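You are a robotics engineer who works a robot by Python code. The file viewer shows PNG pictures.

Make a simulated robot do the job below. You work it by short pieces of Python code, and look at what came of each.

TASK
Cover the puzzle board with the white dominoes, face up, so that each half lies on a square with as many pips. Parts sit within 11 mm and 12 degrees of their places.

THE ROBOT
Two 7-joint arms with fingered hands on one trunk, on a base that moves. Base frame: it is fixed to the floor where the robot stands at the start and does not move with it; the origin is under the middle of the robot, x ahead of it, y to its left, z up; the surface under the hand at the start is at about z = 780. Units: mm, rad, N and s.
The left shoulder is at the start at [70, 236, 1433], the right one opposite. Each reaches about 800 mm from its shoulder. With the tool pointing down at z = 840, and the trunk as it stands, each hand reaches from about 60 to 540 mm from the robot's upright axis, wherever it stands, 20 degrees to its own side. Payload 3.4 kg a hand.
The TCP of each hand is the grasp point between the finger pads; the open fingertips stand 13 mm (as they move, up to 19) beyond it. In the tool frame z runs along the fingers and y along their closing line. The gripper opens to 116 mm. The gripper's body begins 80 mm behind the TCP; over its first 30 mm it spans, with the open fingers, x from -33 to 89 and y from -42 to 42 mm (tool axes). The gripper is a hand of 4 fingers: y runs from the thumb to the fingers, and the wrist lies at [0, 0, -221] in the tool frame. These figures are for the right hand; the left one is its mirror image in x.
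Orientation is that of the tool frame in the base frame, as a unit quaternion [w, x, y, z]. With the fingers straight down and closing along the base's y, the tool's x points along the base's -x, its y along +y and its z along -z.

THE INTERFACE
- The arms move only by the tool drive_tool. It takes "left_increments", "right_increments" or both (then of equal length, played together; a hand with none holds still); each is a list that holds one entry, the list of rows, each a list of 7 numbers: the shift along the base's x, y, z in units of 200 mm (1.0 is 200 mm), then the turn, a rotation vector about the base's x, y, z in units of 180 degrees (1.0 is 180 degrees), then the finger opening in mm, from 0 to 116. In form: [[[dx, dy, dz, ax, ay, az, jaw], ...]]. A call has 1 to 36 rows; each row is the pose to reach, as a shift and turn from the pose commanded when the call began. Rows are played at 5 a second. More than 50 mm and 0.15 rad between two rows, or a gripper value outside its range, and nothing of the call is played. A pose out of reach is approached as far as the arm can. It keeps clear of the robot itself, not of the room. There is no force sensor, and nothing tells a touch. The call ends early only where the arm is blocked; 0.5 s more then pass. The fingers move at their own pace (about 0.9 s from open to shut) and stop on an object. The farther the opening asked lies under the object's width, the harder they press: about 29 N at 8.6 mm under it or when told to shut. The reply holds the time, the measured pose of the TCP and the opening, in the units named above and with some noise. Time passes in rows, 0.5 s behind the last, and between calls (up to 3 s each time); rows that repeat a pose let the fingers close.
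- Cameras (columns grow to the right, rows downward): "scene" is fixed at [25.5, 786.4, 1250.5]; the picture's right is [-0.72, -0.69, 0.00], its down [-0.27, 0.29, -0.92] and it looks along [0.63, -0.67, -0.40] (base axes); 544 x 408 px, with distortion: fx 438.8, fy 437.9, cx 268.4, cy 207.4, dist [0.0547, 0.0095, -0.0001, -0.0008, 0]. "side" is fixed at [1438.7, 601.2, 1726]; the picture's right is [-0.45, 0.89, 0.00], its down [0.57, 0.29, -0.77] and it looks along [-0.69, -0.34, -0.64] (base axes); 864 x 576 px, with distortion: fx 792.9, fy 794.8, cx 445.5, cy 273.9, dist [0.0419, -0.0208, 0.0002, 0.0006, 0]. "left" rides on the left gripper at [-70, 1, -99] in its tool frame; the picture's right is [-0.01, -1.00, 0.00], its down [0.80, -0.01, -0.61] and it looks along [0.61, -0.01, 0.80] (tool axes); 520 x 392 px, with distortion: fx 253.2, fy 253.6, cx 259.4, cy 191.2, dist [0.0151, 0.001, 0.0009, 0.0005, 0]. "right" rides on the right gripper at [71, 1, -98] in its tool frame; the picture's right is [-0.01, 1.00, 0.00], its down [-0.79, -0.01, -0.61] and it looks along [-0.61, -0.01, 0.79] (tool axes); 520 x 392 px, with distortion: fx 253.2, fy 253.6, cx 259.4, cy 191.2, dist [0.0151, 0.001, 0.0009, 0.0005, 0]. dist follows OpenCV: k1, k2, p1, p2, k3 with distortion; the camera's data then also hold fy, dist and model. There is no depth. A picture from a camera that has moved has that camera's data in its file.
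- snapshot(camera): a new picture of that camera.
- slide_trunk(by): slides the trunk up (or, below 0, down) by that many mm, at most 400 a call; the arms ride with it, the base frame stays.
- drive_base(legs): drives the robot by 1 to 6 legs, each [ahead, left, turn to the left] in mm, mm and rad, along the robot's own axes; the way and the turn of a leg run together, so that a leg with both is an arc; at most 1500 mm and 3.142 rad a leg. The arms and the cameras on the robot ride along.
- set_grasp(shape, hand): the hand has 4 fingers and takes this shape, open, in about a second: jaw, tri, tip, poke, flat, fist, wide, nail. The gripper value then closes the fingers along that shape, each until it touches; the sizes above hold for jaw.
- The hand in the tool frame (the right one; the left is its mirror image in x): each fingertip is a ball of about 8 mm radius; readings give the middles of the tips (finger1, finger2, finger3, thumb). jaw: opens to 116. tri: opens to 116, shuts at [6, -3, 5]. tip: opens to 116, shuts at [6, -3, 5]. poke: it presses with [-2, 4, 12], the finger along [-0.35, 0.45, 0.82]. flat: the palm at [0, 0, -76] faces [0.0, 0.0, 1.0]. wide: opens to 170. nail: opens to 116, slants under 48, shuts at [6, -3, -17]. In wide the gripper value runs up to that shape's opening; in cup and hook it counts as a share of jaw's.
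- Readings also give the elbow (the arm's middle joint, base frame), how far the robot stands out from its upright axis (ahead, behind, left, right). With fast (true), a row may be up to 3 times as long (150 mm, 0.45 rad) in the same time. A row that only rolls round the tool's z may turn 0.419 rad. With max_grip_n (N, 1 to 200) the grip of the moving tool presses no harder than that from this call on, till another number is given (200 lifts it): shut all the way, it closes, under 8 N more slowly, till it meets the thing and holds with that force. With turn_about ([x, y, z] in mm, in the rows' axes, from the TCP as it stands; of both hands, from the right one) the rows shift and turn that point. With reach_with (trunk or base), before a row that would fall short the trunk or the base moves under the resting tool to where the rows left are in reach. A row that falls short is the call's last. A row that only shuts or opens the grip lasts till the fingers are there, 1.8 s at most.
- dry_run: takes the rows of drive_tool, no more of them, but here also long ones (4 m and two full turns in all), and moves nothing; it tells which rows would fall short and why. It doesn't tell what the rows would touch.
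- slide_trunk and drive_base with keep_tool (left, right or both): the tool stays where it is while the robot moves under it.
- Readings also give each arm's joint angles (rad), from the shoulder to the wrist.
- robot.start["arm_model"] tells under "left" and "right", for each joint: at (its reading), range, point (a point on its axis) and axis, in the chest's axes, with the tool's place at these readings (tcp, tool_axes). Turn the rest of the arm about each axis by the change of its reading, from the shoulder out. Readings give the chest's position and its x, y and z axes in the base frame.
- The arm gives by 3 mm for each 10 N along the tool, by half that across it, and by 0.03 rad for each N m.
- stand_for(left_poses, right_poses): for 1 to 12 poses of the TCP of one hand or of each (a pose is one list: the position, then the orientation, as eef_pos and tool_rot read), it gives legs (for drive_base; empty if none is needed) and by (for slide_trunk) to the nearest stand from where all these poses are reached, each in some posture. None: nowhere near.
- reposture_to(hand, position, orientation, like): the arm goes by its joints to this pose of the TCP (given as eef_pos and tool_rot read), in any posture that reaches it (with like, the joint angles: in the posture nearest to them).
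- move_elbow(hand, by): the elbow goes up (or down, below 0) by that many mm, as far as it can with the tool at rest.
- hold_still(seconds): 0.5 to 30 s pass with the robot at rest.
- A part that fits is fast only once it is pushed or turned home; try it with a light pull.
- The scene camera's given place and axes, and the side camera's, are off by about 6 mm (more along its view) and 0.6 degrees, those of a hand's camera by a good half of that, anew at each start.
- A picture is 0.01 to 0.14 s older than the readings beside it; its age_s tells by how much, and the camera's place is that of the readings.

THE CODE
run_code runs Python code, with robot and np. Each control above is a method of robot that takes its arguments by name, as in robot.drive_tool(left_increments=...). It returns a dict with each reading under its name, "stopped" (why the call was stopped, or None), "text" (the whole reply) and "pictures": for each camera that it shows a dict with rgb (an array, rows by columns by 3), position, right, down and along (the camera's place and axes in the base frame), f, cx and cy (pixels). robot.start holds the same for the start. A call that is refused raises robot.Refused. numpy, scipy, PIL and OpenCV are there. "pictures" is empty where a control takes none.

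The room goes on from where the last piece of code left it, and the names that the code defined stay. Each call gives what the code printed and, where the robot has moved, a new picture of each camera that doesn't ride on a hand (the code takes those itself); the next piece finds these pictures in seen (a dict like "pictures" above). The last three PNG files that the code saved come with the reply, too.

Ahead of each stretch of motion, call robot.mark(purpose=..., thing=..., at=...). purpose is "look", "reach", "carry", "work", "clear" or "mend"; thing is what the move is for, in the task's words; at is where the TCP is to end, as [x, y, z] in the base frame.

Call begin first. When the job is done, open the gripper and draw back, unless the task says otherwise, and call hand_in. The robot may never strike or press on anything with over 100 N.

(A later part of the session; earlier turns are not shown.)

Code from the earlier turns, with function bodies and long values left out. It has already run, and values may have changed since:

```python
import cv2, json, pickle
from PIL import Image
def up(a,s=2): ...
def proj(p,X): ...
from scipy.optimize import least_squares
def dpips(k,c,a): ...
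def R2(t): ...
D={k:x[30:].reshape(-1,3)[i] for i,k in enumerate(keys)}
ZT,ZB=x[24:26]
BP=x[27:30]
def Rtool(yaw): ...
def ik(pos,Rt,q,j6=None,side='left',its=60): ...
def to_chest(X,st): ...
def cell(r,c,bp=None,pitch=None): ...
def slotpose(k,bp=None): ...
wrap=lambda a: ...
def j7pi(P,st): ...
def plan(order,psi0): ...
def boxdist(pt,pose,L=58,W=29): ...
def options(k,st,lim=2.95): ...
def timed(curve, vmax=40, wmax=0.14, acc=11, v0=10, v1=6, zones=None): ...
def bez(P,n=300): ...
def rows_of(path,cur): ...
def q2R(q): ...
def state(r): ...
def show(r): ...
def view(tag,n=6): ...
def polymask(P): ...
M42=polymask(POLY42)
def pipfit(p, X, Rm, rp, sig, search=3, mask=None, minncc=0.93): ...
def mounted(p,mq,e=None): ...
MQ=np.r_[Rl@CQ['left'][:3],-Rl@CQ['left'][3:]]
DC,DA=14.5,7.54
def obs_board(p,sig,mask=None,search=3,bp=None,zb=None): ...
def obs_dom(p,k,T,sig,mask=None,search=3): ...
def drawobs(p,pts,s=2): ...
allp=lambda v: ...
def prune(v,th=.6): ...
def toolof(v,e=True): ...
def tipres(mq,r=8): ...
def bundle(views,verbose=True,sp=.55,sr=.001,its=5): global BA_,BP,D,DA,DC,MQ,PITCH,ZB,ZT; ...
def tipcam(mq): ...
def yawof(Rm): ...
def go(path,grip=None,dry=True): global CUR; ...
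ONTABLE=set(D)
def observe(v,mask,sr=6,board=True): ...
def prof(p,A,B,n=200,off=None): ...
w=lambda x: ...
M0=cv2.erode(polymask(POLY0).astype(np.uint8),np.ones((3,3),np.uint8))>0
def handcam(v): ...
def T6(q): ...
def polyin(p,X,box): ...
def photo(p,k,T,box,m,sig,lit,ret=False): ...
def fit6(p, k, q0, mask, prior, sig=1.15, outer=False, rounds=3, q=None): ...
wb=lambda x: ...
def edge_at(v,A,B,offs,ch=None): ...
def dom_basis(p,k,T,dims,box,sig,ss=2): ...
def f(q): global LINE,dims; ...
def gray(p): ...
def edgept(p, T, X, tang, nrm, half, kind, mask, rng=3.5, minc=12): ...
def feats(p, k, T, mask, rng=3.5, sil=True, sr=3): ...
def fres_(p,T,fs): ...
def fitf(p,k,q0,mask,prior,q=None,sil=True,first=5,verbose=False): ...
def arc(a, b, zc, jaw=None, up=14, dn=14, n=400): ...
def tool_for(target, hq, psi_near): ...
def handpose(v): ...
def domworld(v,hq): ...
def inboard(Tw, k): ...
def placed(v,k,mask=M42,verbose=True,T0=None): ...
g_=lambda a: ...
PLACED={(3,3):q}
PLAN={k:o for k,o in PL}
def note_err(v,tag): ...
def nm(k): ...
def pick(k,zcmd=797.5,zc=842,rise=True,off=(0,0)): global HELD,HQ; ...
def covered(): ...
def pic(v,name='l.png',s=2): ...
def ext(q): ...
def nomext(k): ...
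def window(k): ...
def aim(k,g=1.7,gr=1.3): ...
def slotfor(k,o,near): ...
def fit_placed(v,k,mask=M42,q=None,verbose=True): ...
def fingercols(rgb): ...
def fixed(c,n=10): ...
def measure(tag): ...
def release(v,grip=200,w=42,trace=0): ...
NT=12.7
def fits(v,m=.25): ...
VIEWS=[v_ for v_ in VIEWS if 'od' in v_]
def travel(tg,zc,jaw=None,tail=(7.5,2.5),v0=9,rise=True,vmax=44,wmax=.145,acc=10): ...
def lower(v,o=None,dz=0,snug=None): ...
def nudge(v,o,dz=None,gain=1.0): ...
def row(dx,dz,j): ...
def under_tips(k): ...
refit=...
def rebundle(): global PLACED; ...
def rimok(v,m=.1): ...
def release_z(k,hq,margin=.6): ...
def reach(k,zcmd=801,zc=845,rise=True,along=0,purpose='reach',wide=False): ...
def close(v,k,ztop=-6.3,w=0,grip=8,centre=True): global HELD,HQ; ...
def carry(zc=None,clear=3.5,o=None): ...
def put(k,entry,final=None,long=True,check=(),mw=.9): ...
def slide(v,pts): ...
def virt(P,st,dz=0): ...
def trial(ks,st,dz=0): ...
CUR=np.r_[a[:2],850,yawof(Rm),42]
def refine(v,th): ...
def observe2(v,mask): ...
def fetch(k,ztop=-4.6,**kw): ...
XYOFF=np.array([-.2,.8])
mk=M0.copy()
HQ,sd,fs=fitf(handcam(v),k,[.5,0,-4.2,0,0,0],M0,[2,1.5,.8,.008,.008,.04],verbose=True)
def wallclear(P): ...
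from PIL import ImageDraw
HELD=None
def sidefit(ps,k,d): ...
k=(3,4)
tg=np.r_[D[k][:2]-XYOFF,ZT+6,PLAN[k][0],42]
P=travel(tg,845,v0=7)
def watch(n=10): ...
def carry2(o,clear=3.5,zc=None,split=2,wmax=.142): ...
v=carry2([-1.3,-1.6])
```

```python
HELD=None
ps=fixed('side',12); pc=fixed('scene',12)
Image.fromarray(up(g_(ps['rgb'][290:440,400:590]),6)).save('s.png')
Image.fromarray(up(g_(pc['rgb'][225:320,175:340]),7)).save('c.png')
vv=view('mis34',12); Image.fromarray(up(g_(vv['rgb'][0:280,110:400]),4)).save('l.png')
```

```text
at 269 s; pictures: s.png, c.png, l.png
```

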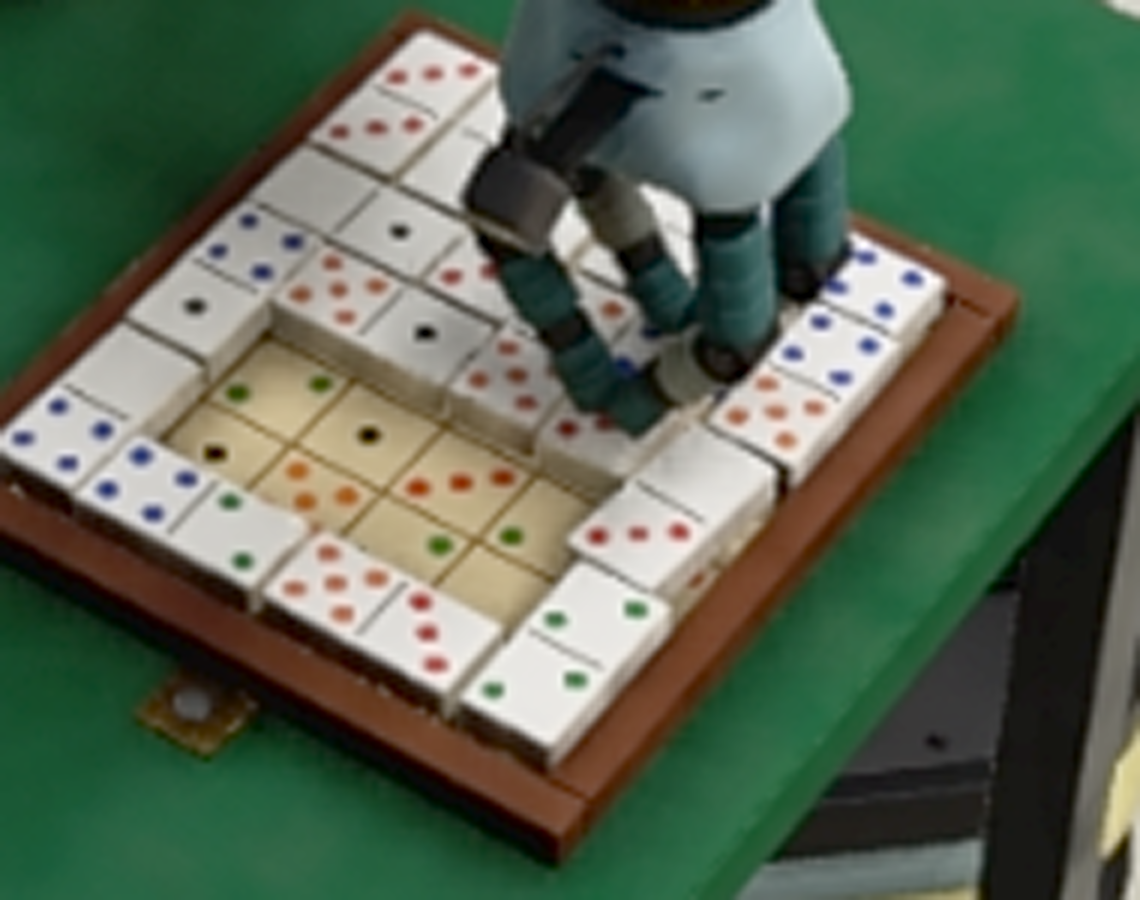

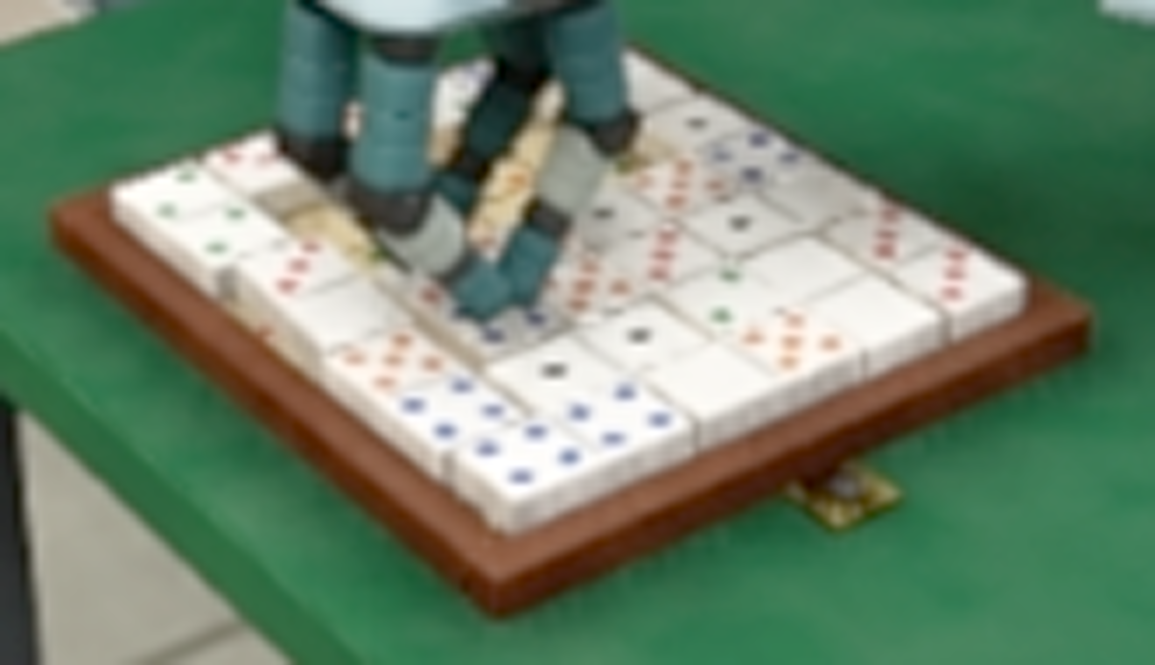

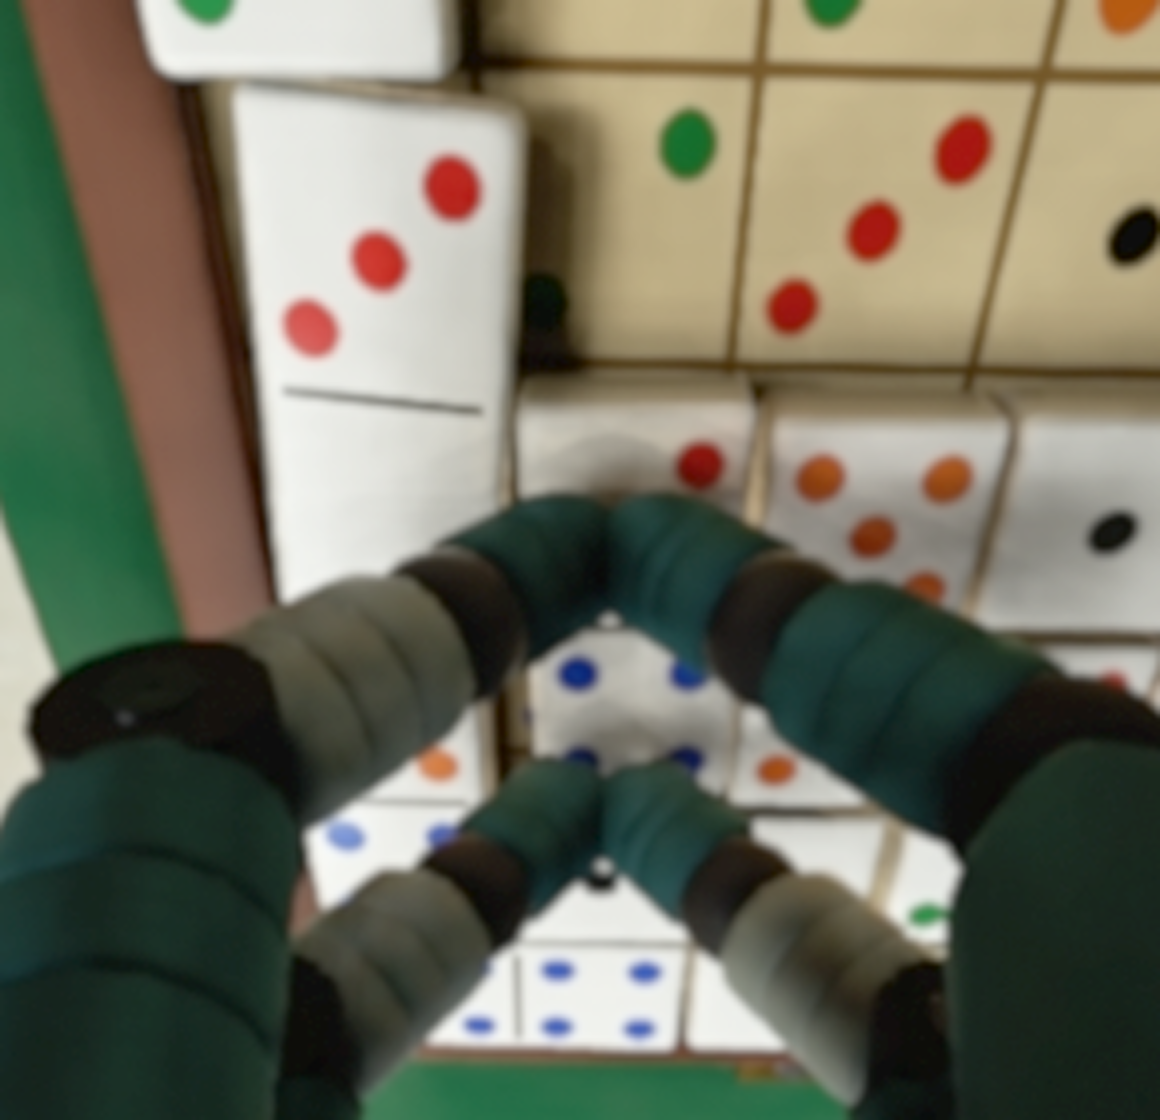

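```python
PLACED[(5,5)]=np.r_[slotpose((5,5))[:2]+R2(BP[2])@[-1,-2.53],ZB+NT,0,0,PLACED[(5,5)][5]-np.radians(2.2)]
old03=PLACED.pop((0,3))
# mask for the shut hand
MC=np.ones((392,520),np.uint8)
cv2.fillPoly(MC,[np.array([(212,135),(240,120),(285,120),(312,138),(385,165),(412,185),(470,310),(490,392),(50,392),(58,300),(112,170),(170,152)])],0)
MC=MC.astype(bool)
hole=np.zeros((392,520),np.uint8); cv2.fillPoly(hole,[np.array([(262,158),(283,168),(292,185),(275,190),(245,190),(200,208),(196,203),(243,168)])],1); MC|=hole.astype(bool)
observe2(vv,MC); note_err(vv,'mis'); p=mounted(vv,MQ,vv['e']); gray(p)
def atoff(k,u,v_,y=0):
    sp=slotpose(k); return np.r_[sp[:2]+R2(BP[2])@[u,v_],ZB+NT,0,0,sp[2]+np.radians(y)]
for kk,g in [((0,3),(-1,-6,-5)),((3,4),(-.5,-2.5,-2)),((5,5),(-1,-2.5,0)),((1,5),(-.7,-.9,0))]:
    q,sd,fs=fitf(p,kk,atoff(kk,*g),MC,[4,4,1.5,.05,.05,.08],sil=False,first=6,verbose=True)
    print(kk,np.round(inboard(T6(q),kk),2))
    q,sd,fs=fitf(p,kk,np.r_[q[:2],ZB+NT,0,0,q[5]],MC,[4,4,.1,.002,.002,.08],sil=False,first=3,verbose=True)
    print(kk,'flat',np.round(inboard(T6(q),kk),2)); globals()['q%d%d'%kk]=q
gray(ps)
def sidefit2(ps,k,q,z):
    q=q.copy()
    for sr in (3,2,2):
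        ob=obs_dom(ps,k,T6(q),1.15,np.ones(ps['rgb'].shape[:2],bool),sr)
        if len(ob)<2: return None
        X=np.array([dpips(k,DC,DA)[i] for i,c in ob]); U=np.array([c for i,c in ob])
        rr=least_squares(lambda x:(proj(ps,np.c_[X@R2(x[2]).T+x[:2],np.full(len(X),z)])-U).ravel(),[q[0],q[1],q[5]])
        q[[0,1,5]]=rr.x
    return np.round(inboard(T6(q),k)[:3],2),len(ob),round(float(np.sqrt(np.mean(rr.fun**2))),2)
for kk,q in list(PLACED.items())+[((0,3),q03)]: print(kk,np.round(inboard(T6(q),kk)[:3],1),sidefit2(ps,kk,q,ZB+NT))
```

```text
landmarks 7 0 14 res 0.36
   mis err [-0.16  1.27 -0.94 -0.17] z 821.93
   fit (0, 3) [613.76 307.8  801.93   0.02   0.43 -13.92] sd [0.12 0.17 0.45 0.97 1.31 0.16] {'pip': 6, 'line': 4, 'lend': 2} rms 0.9
(0, 3) [-1.21 -4.07 -4.92 12.63  0.43  0.04]
   fit (0, 3) [613.79 307.76 802.    -0.     0.01 -13.92] sd [0.03 0.05 0.09 0.11 0.11 0.15] {'pip': 6, 'line': 4, 'lend': 2} rms 0.9
(0, 3) flat [-1.14 -4.1  -4.91 12.7   0.01  0.  ]
   fit (3, 4) [580.69 284.26 801.98   0.45  -0.03 173.53] sd [0.8  3.98 1.49 2.86 2.85 1.37] {'ntop': 3} rms 0.2
(3, 4) [-0.15 -2.44  2.52 12.68  0.04 -0.45]
   fit (3, 4) [580.7  284.26 802.     0.    -0.   173.82] sd [0.45 3.98 0.1  0.11 0.11 1.02] {'ntop': 3} rms 0.1
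(3, 4) flat [-0.14 -2.48  2.81 12.7   0.   -0.  ]
   fit (5, 5) [574.89 253.87 801.26  -2.81  -2.64 172.37] sd [0.28 0.23 0.53 1.03 0.97 0.4 ] {'pip': 6, 'ntop': 3} rms 1.2
(5, 5) [-0.81 -3.65  1.42 11.96 -3.04  2.36]
   fit (5, 5) [574.75 254.13 802.01  -0.02  -0.02 171.32] sd [0.06 0.09 0.1  0.12 0.12 0.27] {'pip': 6, 'ntop': 2} rms 1.9
(5, 5) flat [-1.3  -3.17  0.31 12.71 -0.02  0.02]
   fit (1, 5) [583.79 208.56 802.42  -0.02  -0.15 -99.02] sd [0.18 0.2  0.33 0.25 0.26 0.12] {'pip': 12, 'line': 4, 'lend': 2, 'ntop': 3} rms 1.1
(1, 5) [-0.22 -1.77 -0.01 13.12 -0.15 -0.  ]
   fit (1, 5) [583.61 208.33 802.06  -0.08  -0.01 -99.  ] sd [0.06 0.07 0.11 0.11 0.11 0.1 ] {'pip': 12, 'line': 4, 'lend': 2, 'ntop': 3} rms 1.1
(1, 5) flat [-0.39 -2.03  0.01 12.76 -0.02  0.07]
(3, 3) [-0.5 -0.7 -0.2] (array([-0.49, -1.09, -0.28]), 6, 0.06)
(0, 0) [ 0. -1.  1.] None
(0, 5) [ 0.9 -1.3  0.3] None
(0, 1) [ 0.2 -0.3 -0. ] None
(4, 4) [ 0.4 -1.6 -1.1] (array([ 0.29, -2.09, -0.35]), 2, 0.06)
(1, 4) [-1.5 -0.3  0.5] (array([-1.59, -0.24,  0.76]), 5, 0.04)
(4, 5) [-0.4  1.1  0.1] (array([-0.63,  0.72,  0.01]), 8, 0.07)
(2, 2) [-2.   1.   0.4] (array([-2.27,  0.61,  0.25]), 4, 0.04)
(1, 1) [-1.3 -0.3  0.4] None
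(1, 5) [-0.7 -0.9  0.1] (array([-0.73, -2.3 ,  0.27]), 6, 0.08)
(0, 4) [-1.8  0.5 -1.1] (array([-1.7 ,  0.33, -1.03]), 4, 0.03)
(2, 4) [-0.8 -0.8  0.6] (array([-1.03, -1.24,  0.58]), 6, 0.07)
(3, 5) [-1.1 -0.1 -0.2] (array([-1.44, -0.57,  0.05]), 8, 0.05)
(2, 3) [-0.4 -1.2  0.5] None
(5, 5) [-1.  -2.5  0. ] (array([-1.42, -3.22,  0.15]), 3, 0.15)
(0, 3) [-1.1 -4.1 -4.9] (array([-1.44, -4.44, -4.89]), 3, 0.06)
at 269 s; pictures: none, as the robot has not moved
```

```python
PLACED[(0,3)]=q03; PLACED[(3,4)]=atoff((3,4),-.3,-2.5,1.); PLACED[(5,5)]=atoff((5,5),-1.3,-3.1,.2); PLACED[(1,5)]=q15
vr=[p_ for p_ in VIEWS if p_['tag']=='rel55'][-1]
im=Image.fromarray(up(g_(vr['rgb'][100:300,40:260]),5)); dr=ImageDraw.Draw(im); hc=handcam(vr)
for x in(19,-19):
    c=np.array([x,28.5,-4.5])
    for al,col in((30,(255,0,0)),(45,(255,255,0)),(60,(0,255,255))):
        pts=np.array([c+t*np.array([0,np.sin(np.radians(al)),np.cos(np.radians(al))]) for t in(0,10,20,30)]); uv=(proj(hc,pts)-[40,100]+.5)*5
        dr.line([tuple(u) for u in uv],fill=col)
        for u in uv: dr.ellipse([u[0]-3,u[1]-3,u[0]+3,u[1]+3],outline=col)
    u=(proj(hc,c[None])[0]-[40,100]+.5)*5; rr=8/np.linalg.norm(c-hc['position'])*253*5; dr.ellipse([u[0]-rr,u[1]-rr,u[0]+rr,u[1]+rr],outline=(255,255,255))
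im.save('f.png')
```

```text
at 269 s; pictures: f.png
```

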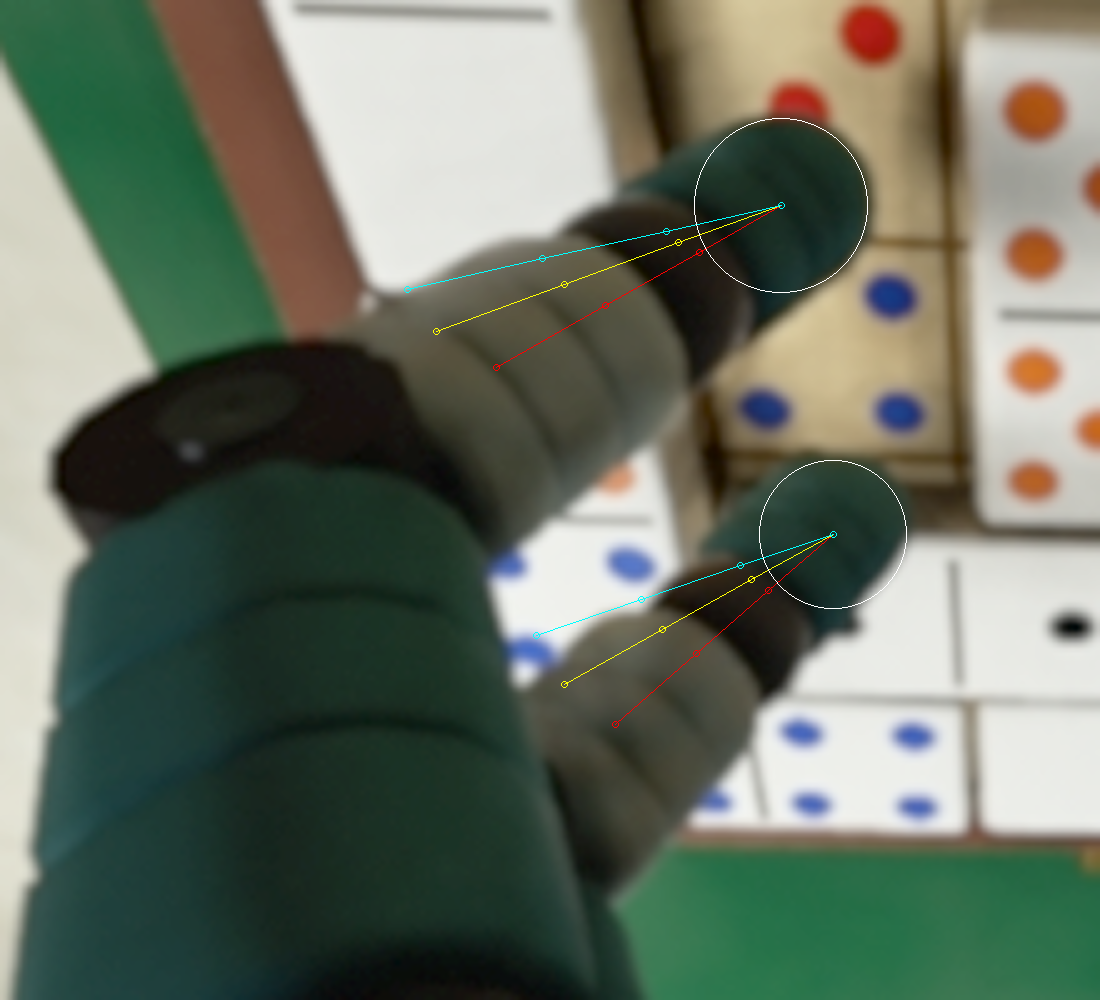

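```python
def B2W(u,v_): return BP[:2]+R2(BP[2])@np.array([u,v_],float)
def W2B(xy): return R2(-BP[2])@(np.array(xy)[:2]-BP[:2])
a,_=toolof(vv); off=a-CUR[:3]; print('off',off,W2B(a))
def bp(u,v_,z,jaw=42,psi=None): return np.r_[B2W(u,v_)-XYOFF,z,BP[2] if psi is None else psi,jaw]
P=[bp(-9,40.5,825,12),bp(7,32,827,28),bp(26,23,827,42),bp(40,16.5,825,42),bp(44.5,14.5,821.5),bp(44.5,14.5,815.5),bp(44.5,14.5,811.5),bp(44.5,14.5,810)]
robot.mark(purpose='mend',thing='the 0-3 domino',at=np.r_[B2W(44.5,25.5),810].round().tolist())
r=go(P,grip=200); print(r['left_fingertips'])
v=view('push03',8); observe2(v,M42); note_err(v,'push'); a,Rm=toolof(v); print(W2B(a),a[2]); pic(v,'l.png')
refit(v,[(0,3),(3,4),(2,2),(3,5),(5,5)])
```

```text
off [-0.1619555   1.26959736 -0.9419171 ] [-17.53865147  45.05660787]
t 270.9 stop None pos [636.5 246.6 809.5] yaw -8.95 tilt [0.12 0.11] w 42.6 q [-0.01, 0.007, 1.243, 1.894, 0.01, -1.897, 1.15] chest [86.8, 83.8, 1234.2]
[[-18.6, 28.6, 5.1], [19.7, 28.3, 3.7], [19.2, -28.6, 4.5], [-18.4, -28.8, 3.5]]
   landmarks 7 0 56 res 0.19
   push err [ 0.89  0.42  0.01 -0.05] z 810.01
[45.63310703 14.29080566] 810.0074873520267
   unseen (0, 3)
   now (3, 4) [-0.09 -3.93  1.91] 21 [0.12 0.06 0.13]
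   now (2, 2) [-2.19  0.87  0.24] 11 [0.04 0.08 0.13]
   now (3, 5) [-1.22 -0.3  -0.21] 22 [0.03 0.02 0.06]
   now (5, 5) [-1.16 -3.07  0.52] 29 [0.15 0.03 0.09]
at 271 s; pictures: scene, side, l.png
```

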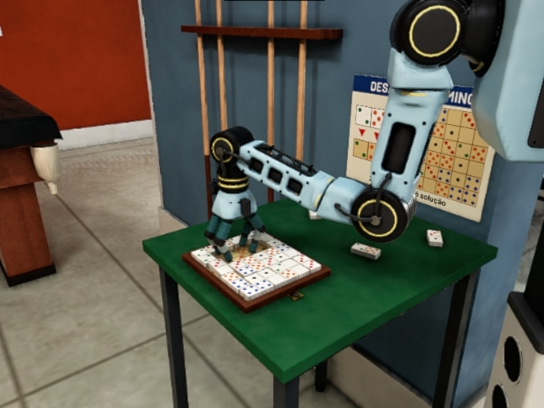

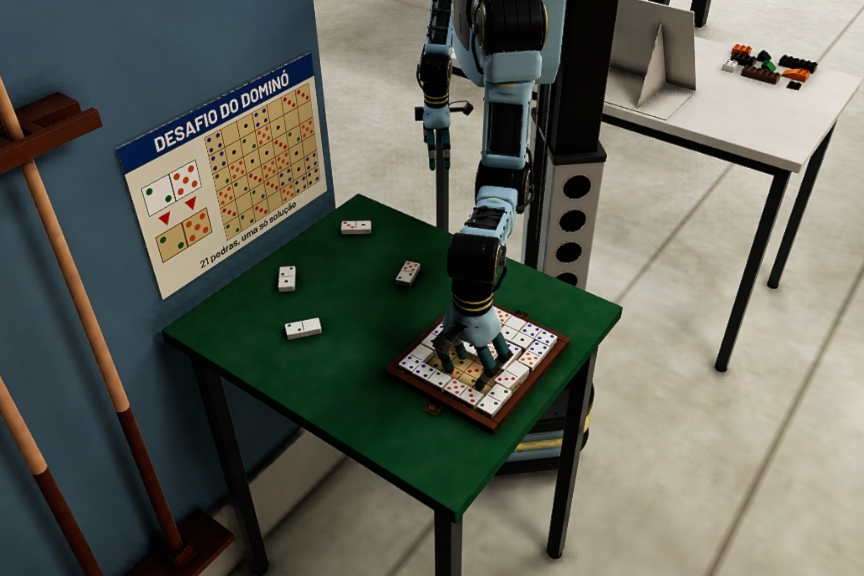

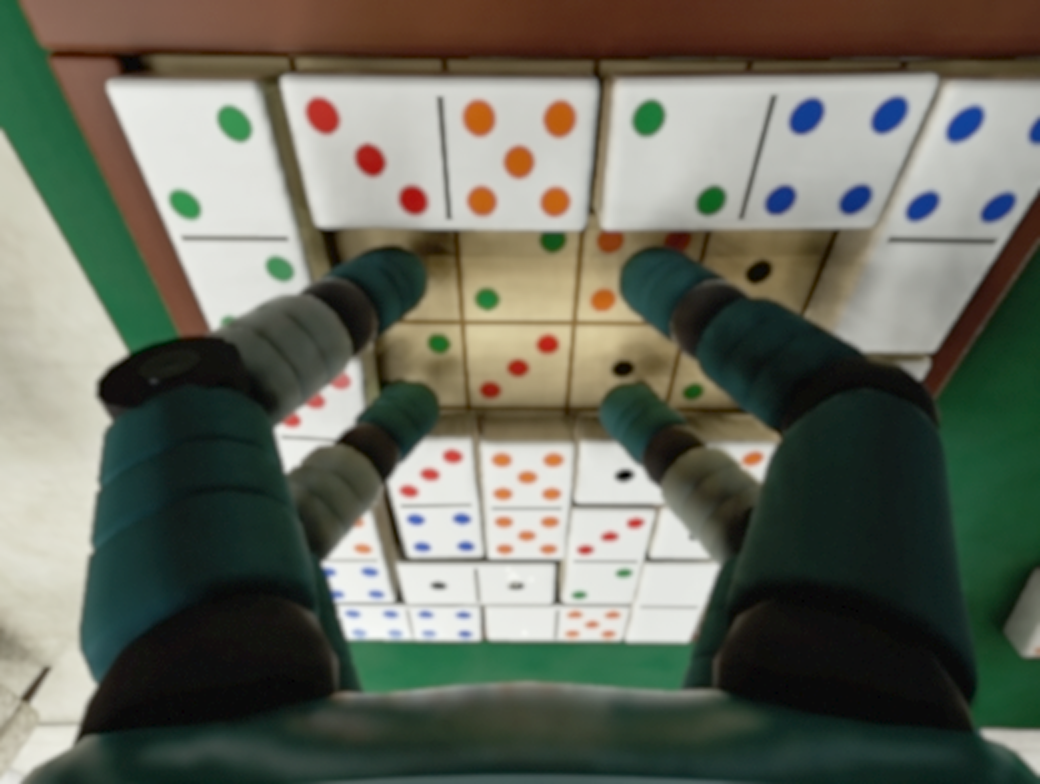

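```python
def rel(du,dv,dz=0,jaw=None):
    c=CUR.copy(); c[:2]+=R2(BP[2])@np.array([du,dv],float); c[2]+=dz
    if jaw is not None: c[4]=jaw
    return c
r=go([rel(0,4),rel(0,7.3),rel(0,9.8),rel(0,11.5)]); print(r['left_fingertips'])
q03o=PLACED.pop((0,3))
v=view('push03',8); observe2(v,M42); note_err(v,'push'); a,Rm=toolof(v); print(W2B(a),a[2]); pic(v,'l.png')
PLACED[(0,3)]=atoff((0,3),-1.3,0,-1); refit(v,[(0,3),(3,4),(2,2),(3,5),(5,5)])
ps=fixed('side'); gray(ps); print(sidefit2(ps,(0,3),PLACED[(0,3)],ZB+NT), sidefit2(ps,(4,5),PLACED[(4,5)],ZB+NT))
Image.fromarray(up(g_(ps['rgb'][290:440,400:590]),6)).save('s.png')
```

```text
t 272.2 stop None pos [637.3 258.6 808.6] yaw -8.95 tilt [0.12 0.11] w 42.6 q [-0.019, 0.026, 1.267, 1.876, 0.026, -1.894, 1.131] chest [86.7, 83.7, 1234.2]
[[-18.6, 28.6, 5.1], [19.7, 28.3, 3.7], [19.2, -28.6, 4.5], [-18.4, -28.8, 3.5]]
   landmarks 7 0 54 res 0.13
   push err [ 0.44 -0.17 -0.71 -0.05] z 809.29
[45.27946474 25.14084281] 809.2908900918037
   unseen (0, 3)
   now (3, 4) [-0.1  -4.09  1.87] 22 [0.13 0.05 0.12]
   now (2, 2) [-2.2   0.99 -0.36] 10 [0.03 0.07 0.13]
   now (3, 5) [-1.28 -0.39 -0.22] 22 [0.02 0.02 0.06]
   now (5, 5) [-1.12 -3.19  0.5 ] 29 [0.17 0.03 0.11]
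(array([-1.28,  0.7 , -0.25]), 3, 0.06) (array([-0.63,  0.8 ,  0.1 ]), 9, 0.07)
at 272 s; pictures: scene, side, l.png, s.png
```

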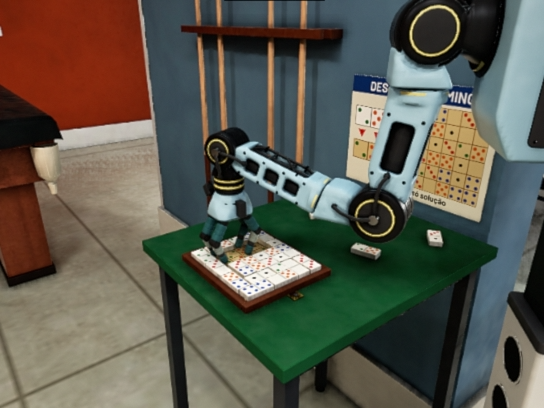

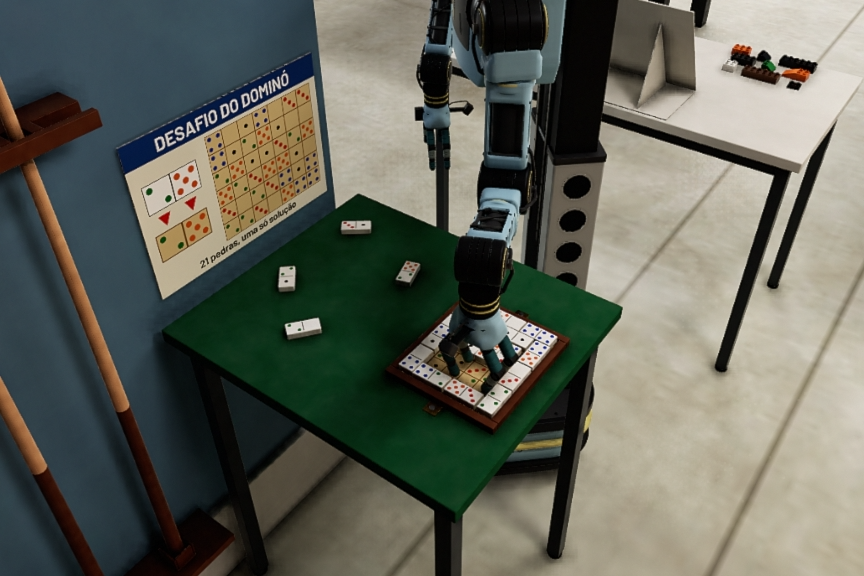

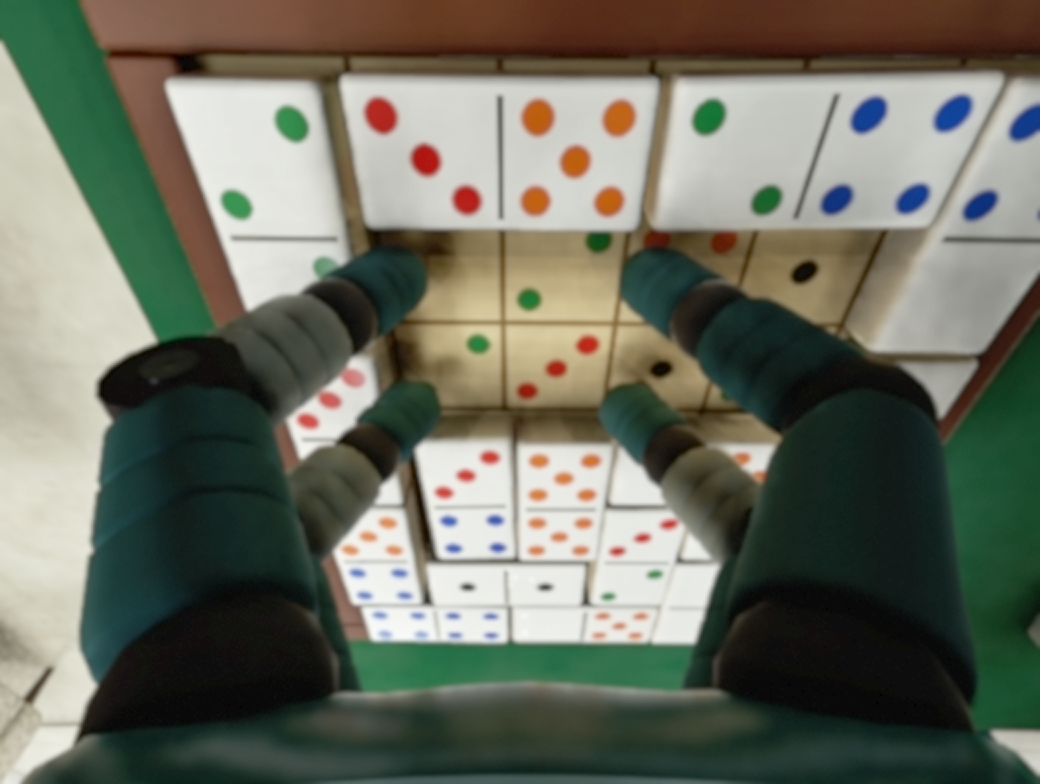

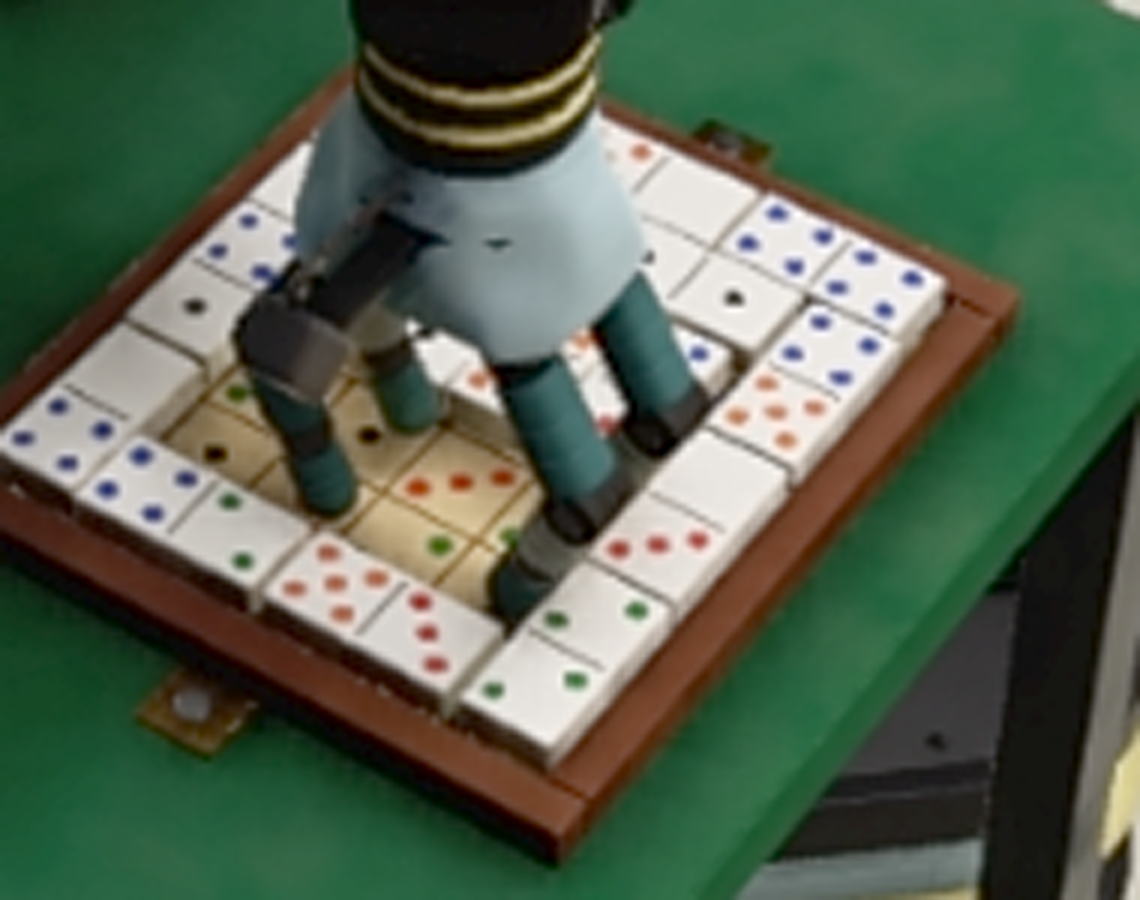

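```python
PLACED[(0,3)]=atoff((0,3),-1.1,1.0,-.25)
robot.mark(purpose='work',thing='the 3-5 and 2-4 dominoes, to make room on the puzzle board',at=np.r_[B2W(50,0),810].round().tolist())
r=go([rel(0,-6),rel(.2,-15),rel(.8,-22.5),rel(2,-25.3),rel(3.6,-25.3),rel(4.8,-25.3)]); print(r['left_fingertips'])
q35=PLACED.pop((3,5)); q24=PLACED.pop((2,4))
v=view('push35',8); observe2(v,M42); note_err(v,'push'); a,Rm=toolof(v); print(W2B(a),a[2]); pic(v,'l.png')
PLACED[(3,5)]=q35; PLACED[(2,4)]=q24
refit(v,[(3,5),(2,4)],shift=(2.2,0)); refit(v,[(0,3),(3,4),(2,2),(5,5),(1,5),(0,4),(1,4)])
for kk in [(0,2),(1,2),(1,3),(2,5)]:
    lo,hi,wl,wh=window(kk); print(kk,np.round(lo,1),np.round(hi,1),wl,wh)
```

```text
t 273.7 stop None pos [638.4 232.6 809.9] yaw -8.95 tilt [0.12 0.11] w 42.6 q [0.01, -0.003, 1.213, 1.897, -0.014, -1.897, 1.171] chest [86.7, 83.7, 1234.2]
[[-18.6, 28.6, 5.1], [19.7, 28.3, 3.7], [19.2, -28.6, 4.5], [-18.4, -28.8, 3.5]]
   landmarks 9 2 38 res 0.12
   push err [ 0.74  0.22 -0.39  0.02] z 809.61
[50.32260853  0.27467038] 809.6125538249928
   now (3, 5) [ 0.62 -0.45 -0.15] 22 [0.03 0.03 0.07]
   now (2, 4) [ 0.77 -1.07 -0.04] 18 [0.03 0.03 0.06]
   unseen (0, 3)
   now (3, 4) [-0.08 -4.16  1.87] 9 [0.14 0.1  0.26]
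   now (2, 2) [-2.34  0.93 -0.17] 15 [0.04 0.08 0.12]
   now (5, 5) [-1.17 -3.24  0.56] 29 [0.14 0.04 0.09]
   now (1, 5) [-0.55 -1.9   0.05] 10 [0.14 0.03 0.25]
   now (0, 4) [-1.76  0.34 -0.74] 16 [0.05 0.08 0.13]
   unseen (1, 4)
(0, 2) [ -1.6 -91.3] [2.6 2.8] [(3, 4), (0, 4)] [(3, 5), (2, 2)]
(1, 2) [-2.5 -1.3] [ 2.8 92.8] [(1, 5), (0, 4)] [(2, 4), (2, 2)]
(1, 3) [ -2.5 -32.1] [32.6 32.9] [(1, 5), (1, 4)] [(3, 5), (0, 3)]
(2, 5) [-32.5 -31.3] [ 2.6 32.8] [(1, 5), (0, 4)] [(3, 5), (2, 2)]
at 274 s; pictures: scene, side, l.png
```

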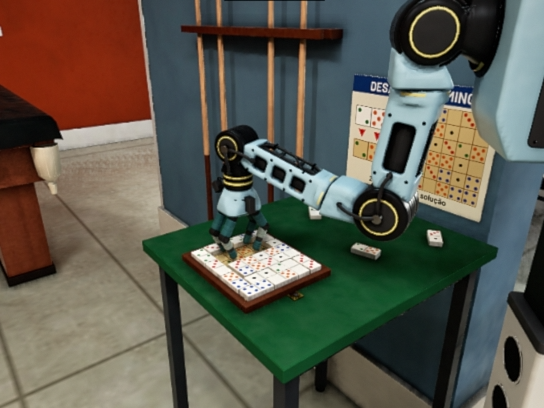

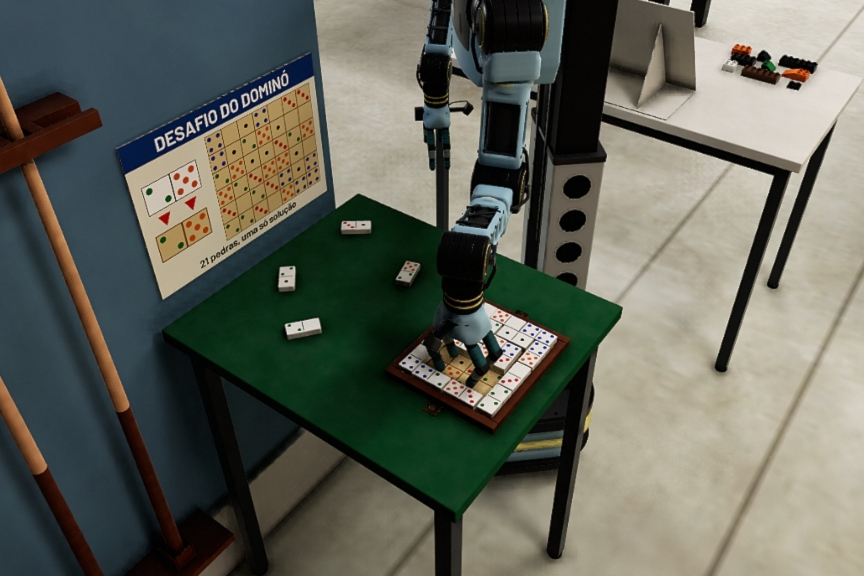

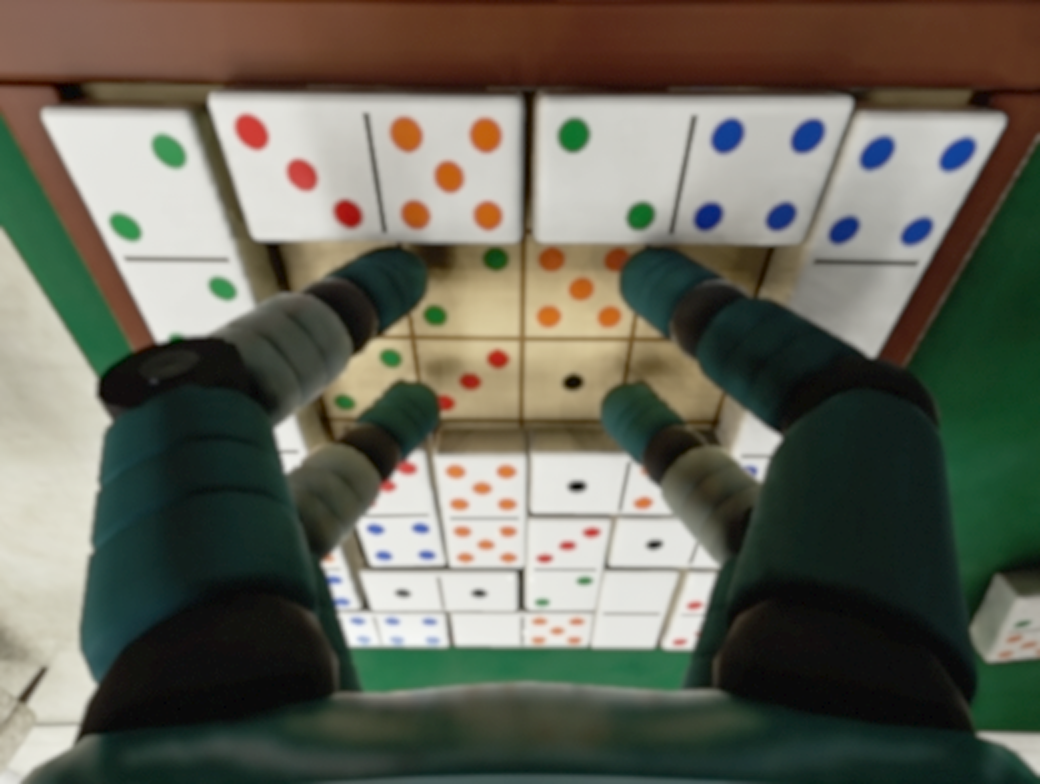

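```python
def reach2(k,zcmd,zc=845,pre=(),purpose='reach'):
    global CUR
    d=D[k]; psi=PLAN[k][0]+wrap(2*(d[2]-PLAN[k][0]))/2
    tg=np.r_[d[:2]-XYOFF,zcmd,psi,42]; c0=CUR.copy()
    if len(pre): CUR=np.array(pre[-1])
    P=travel(tg,zc,v0=9 if len(pre) else 7); CUR=c0
    if len(pre): P=np.vstack([pre,P])
    print(np.round(np.c_[[W2B(p_) for p_ in P[:5]],P[:5,2]],1).tolist(),'wall',wallclear(P).min()); assert wallclear(P).min()>8
    robot.mark(purpose=purpose,thing=nm(k),at=[round(d[0]),round(d[1]),795])
    r=go(P); print('  rows',len(P)); ONTABLE.discard(k)
    v=view('at%d%d'%k,8); observe2(v,M42); note_err(v,'at')
    y0=wrap(d[2]-psi); y0=0 if abs(y0)<1.5 else np.pi
    a,Rm=toolof(v); x0=R2(-psi)@(d[:2]-a[:2])
    q,sd,fs=fitf(handcam(v),k,[x0[0],x0[1],ZT-a[2],0,0,y0],M42,[2,2,.8,.003,.003,.04],verbose=True)
    v['hq']=q; v['n']=len(fs); return v
def fetch2(k,ztop=-2.7,zcmd=ZT+4.3,**kw):
    v=reach2(k,zcmd,**kw); q=v['hq']
    if v['n']<10 or abs(q[0])>5 or abs(q[1])>4: pic(v); raise RuntimeError('check the pick')
    v=close(v,k,ztop=ztop); return v
k=(0,2); c0=CUR.copy(); pre=[rel(-1.5,0,4)]; CUR=np.array(pre[-1]); P=travel(np.r_[D[k][:2]-XYOFF,ZT+4.3,PLAN[k][0],42],845,v0=9); CUR=c0
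print(np.round(np.c_[[W2B(p_) for p_ in P],P[:,2],np.degrees(P[:,3])],1))
```

```text
[[  48.1   -0.1  824.1   -9. ]
 [  50.1   -7.9  838.5  -10.1]
 [  56.7  -33.8  843.6  -13.6]
 [  65.5  -68.3  845.   -18.3]
 [  75.4 -107.7  845.   -23.6]
 [  85.4 -147.   845.   -28.9]
 [  95.4 -186.4  845.   -34.3]
 [ 105.4 -225.7  844.9  -39.6]
 [ 114.  -259.3  841.6  -44.1]
 [ 119.7 -282.1  831.   -47.2]
 [ 120.1 -283.3  813.4  -47.4]
 [ 120.1 -283.3  804.1  -47.4]
 [ 120.1 -283.3  799.1  -47.4]
 [ 120.1 -283.3  796.6  -47.4]]
at 274 s; pictures: none, as the robot has not moved
```

```python
v=fetch2(k,pre=[rel(-1.5,0,4)]); pic(v,'g.png'); print(HQ); watch(4)
```

```text
[[48.1, -0.1, 814.0], [48.1, -0.1, 824.1], [50.1, -7.9, 838.5], [56.7, -33.8, 843.6], [65.5, -68.3, 845.0]] wall 135.0
t 277.1 stop None pos [663.9 -59.  794.4] yaw -47.39 tilt [0.2  0.16] w 42.6 q [0.328, -0.042, 0.555, 1.518, -0.213, -1.775, 1.154] chest [87.8, 82.8, 1233.9]
  rows 15
   landmarks 0 0 4 res 0.07
   at err [ 0.04 -0.59 -1.05  0.08] z 795.52
   fit (0, 2) [-1.52  0.72 -4.22  0.01  0.09  0.22] sd [0.14 0.04 0.21 0.16 0.16 0.14] {'pip': 4, 'line': 4, 'lend': 2, 'ntop': 3, 'far': 3, 'side': 10} rms 1.3
t 278.9 stop None pos [662.6 -58.  793.3] yaw -47.39 tilt [0.2  0.16] w 24.6 q [0.323, -0.045, 0.557, 1.522, -0.213, -1.772, 1.154] chest [87.7, 82.8, 1233.9]
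   [[-19.6, 19.2, 4.9], [19.5, 18.6, 4.8], [18.8, -19.3, 4.1], [-19.7, -19.3, 3.2]]
   landmarks 0 0 4 res 0.09
   grip err [-0.59 -1.11 -1.   -0.05] z 794.05
   fit (0, 2) [-0.26 -0.14 -2.34 -0.28  0.03 -0.31] sd [0.17 0.05 0.25 0.39 0.27 0.19] {'pip': 4, 'line': 4, 'lend': 2, 'ntop': 1, 'far': 3, 'side': 4} rms 1.3
[-0.26054416 -0.13827862 -2.33905593 -0.00484531  0.0005403  -0.00536811]
[(None, None), (None, None), (None, None), (None, None)]
[[0.04, 0.47], [0.02, 0.51], [0.08, 0.45], [-0.03, 0.51]]
at 279 s; pictures: scene, side, g.png
```

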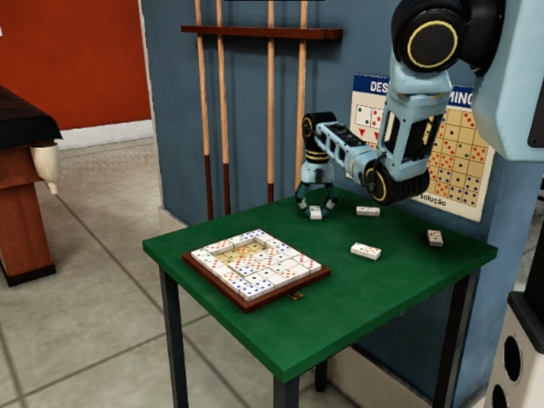

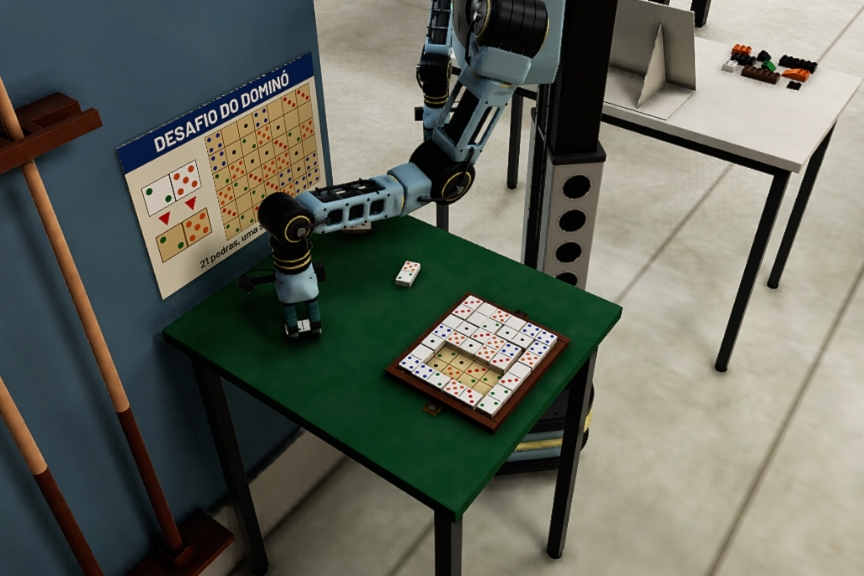

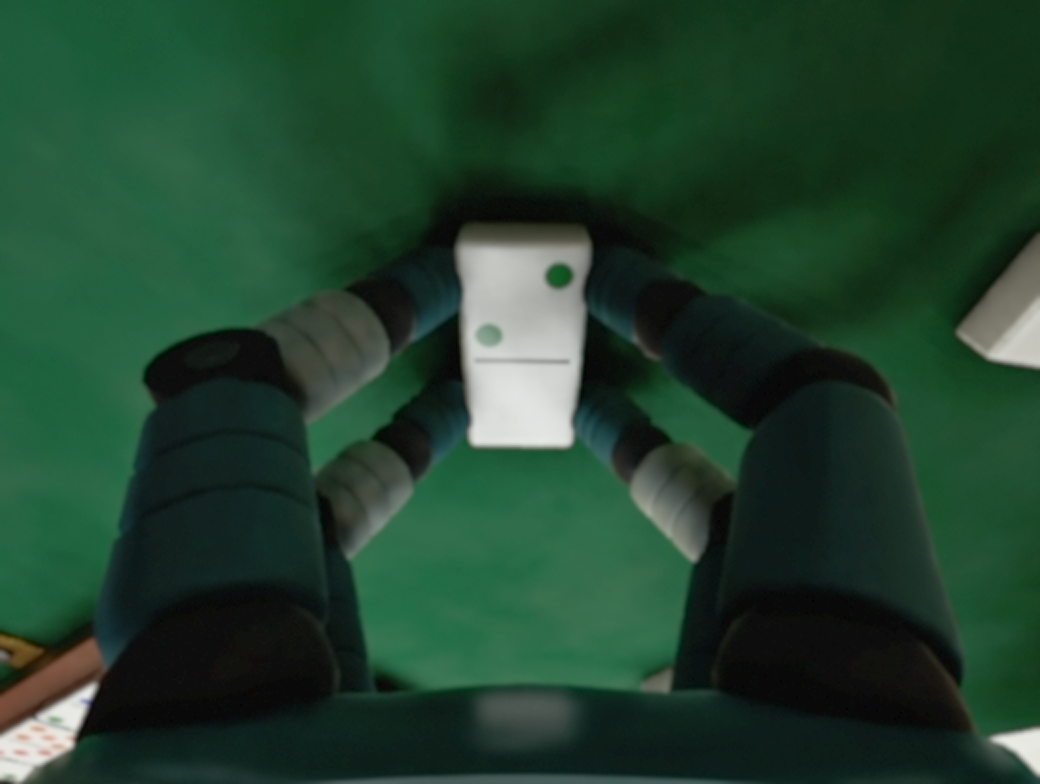

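```python
v=carry2([.5,1.0],clear=7,split=0); pic(v,'h.png'); print(v['ok'],toolof(v)[0])
refit(v,[(3,4),(5,5),(0,3),(2,2),(3,5)],mask=mk); print(window(k))
```

```text
t 284.4 stop None pos [641.2 278.9 822.7] yaw 171.63 tilt [-0.21  0.25] w 24.6 q [-0.745, 0.419, 0.958, 1.868, 0.813, -1.63, -1.382] chest [86.6, 84.2, 1234.1]
  rows 25 [[-19.6, 19.2, 4.9], [19.5, 18.6, 4.8], [18.8, -19.3, 4.1], [-19.7, -19.3, 3.2]]
   landmarks 2 0 16 res 0.16
   hover err [ 0.09  0.75 -1.28  0.25] z 822.76
   fit (0, 2) [ 0.09 -0.08 -2.   -0.16  0.17 -0.47] sd [0.17 0.07 0.26 0.32 0.31 0.19] {'pip': 4, 'line': 4, 'lend': 2, 'ntop': 2} rms 0.9
   offset [ 0.44  0.98  0.09 31.46 -0.03 -0.33] window [ -1.6 -91.3] [2.6 2.8] [(3, 4), (0, 4)] [(3, 5), (2, 2)] aim [ 0.46 -0.5 ]
True [641.15084896 278.06477283 822.76055882]
   now (3, 4) [-0.1  -4.07  1.75] 12 [0.02 0.04 0.15]
   now (5, 5) [-1.12 -3.28  0.57] 16 [0.02 0.04 0.12]
   now (0, 3) [-1.06  1.03  0.18] 7 [0.05 0.07 0.29]
   unseen (2, 2)
   unseen (3, 5)
(array([ -1.6908001 , -91.27368982]), array([2.55989021, 2.84280014]), [(3, 4), (0, 4)], [(3, 5), (2, 2)])
at 284 s; pictures: scene, side, h.png
```

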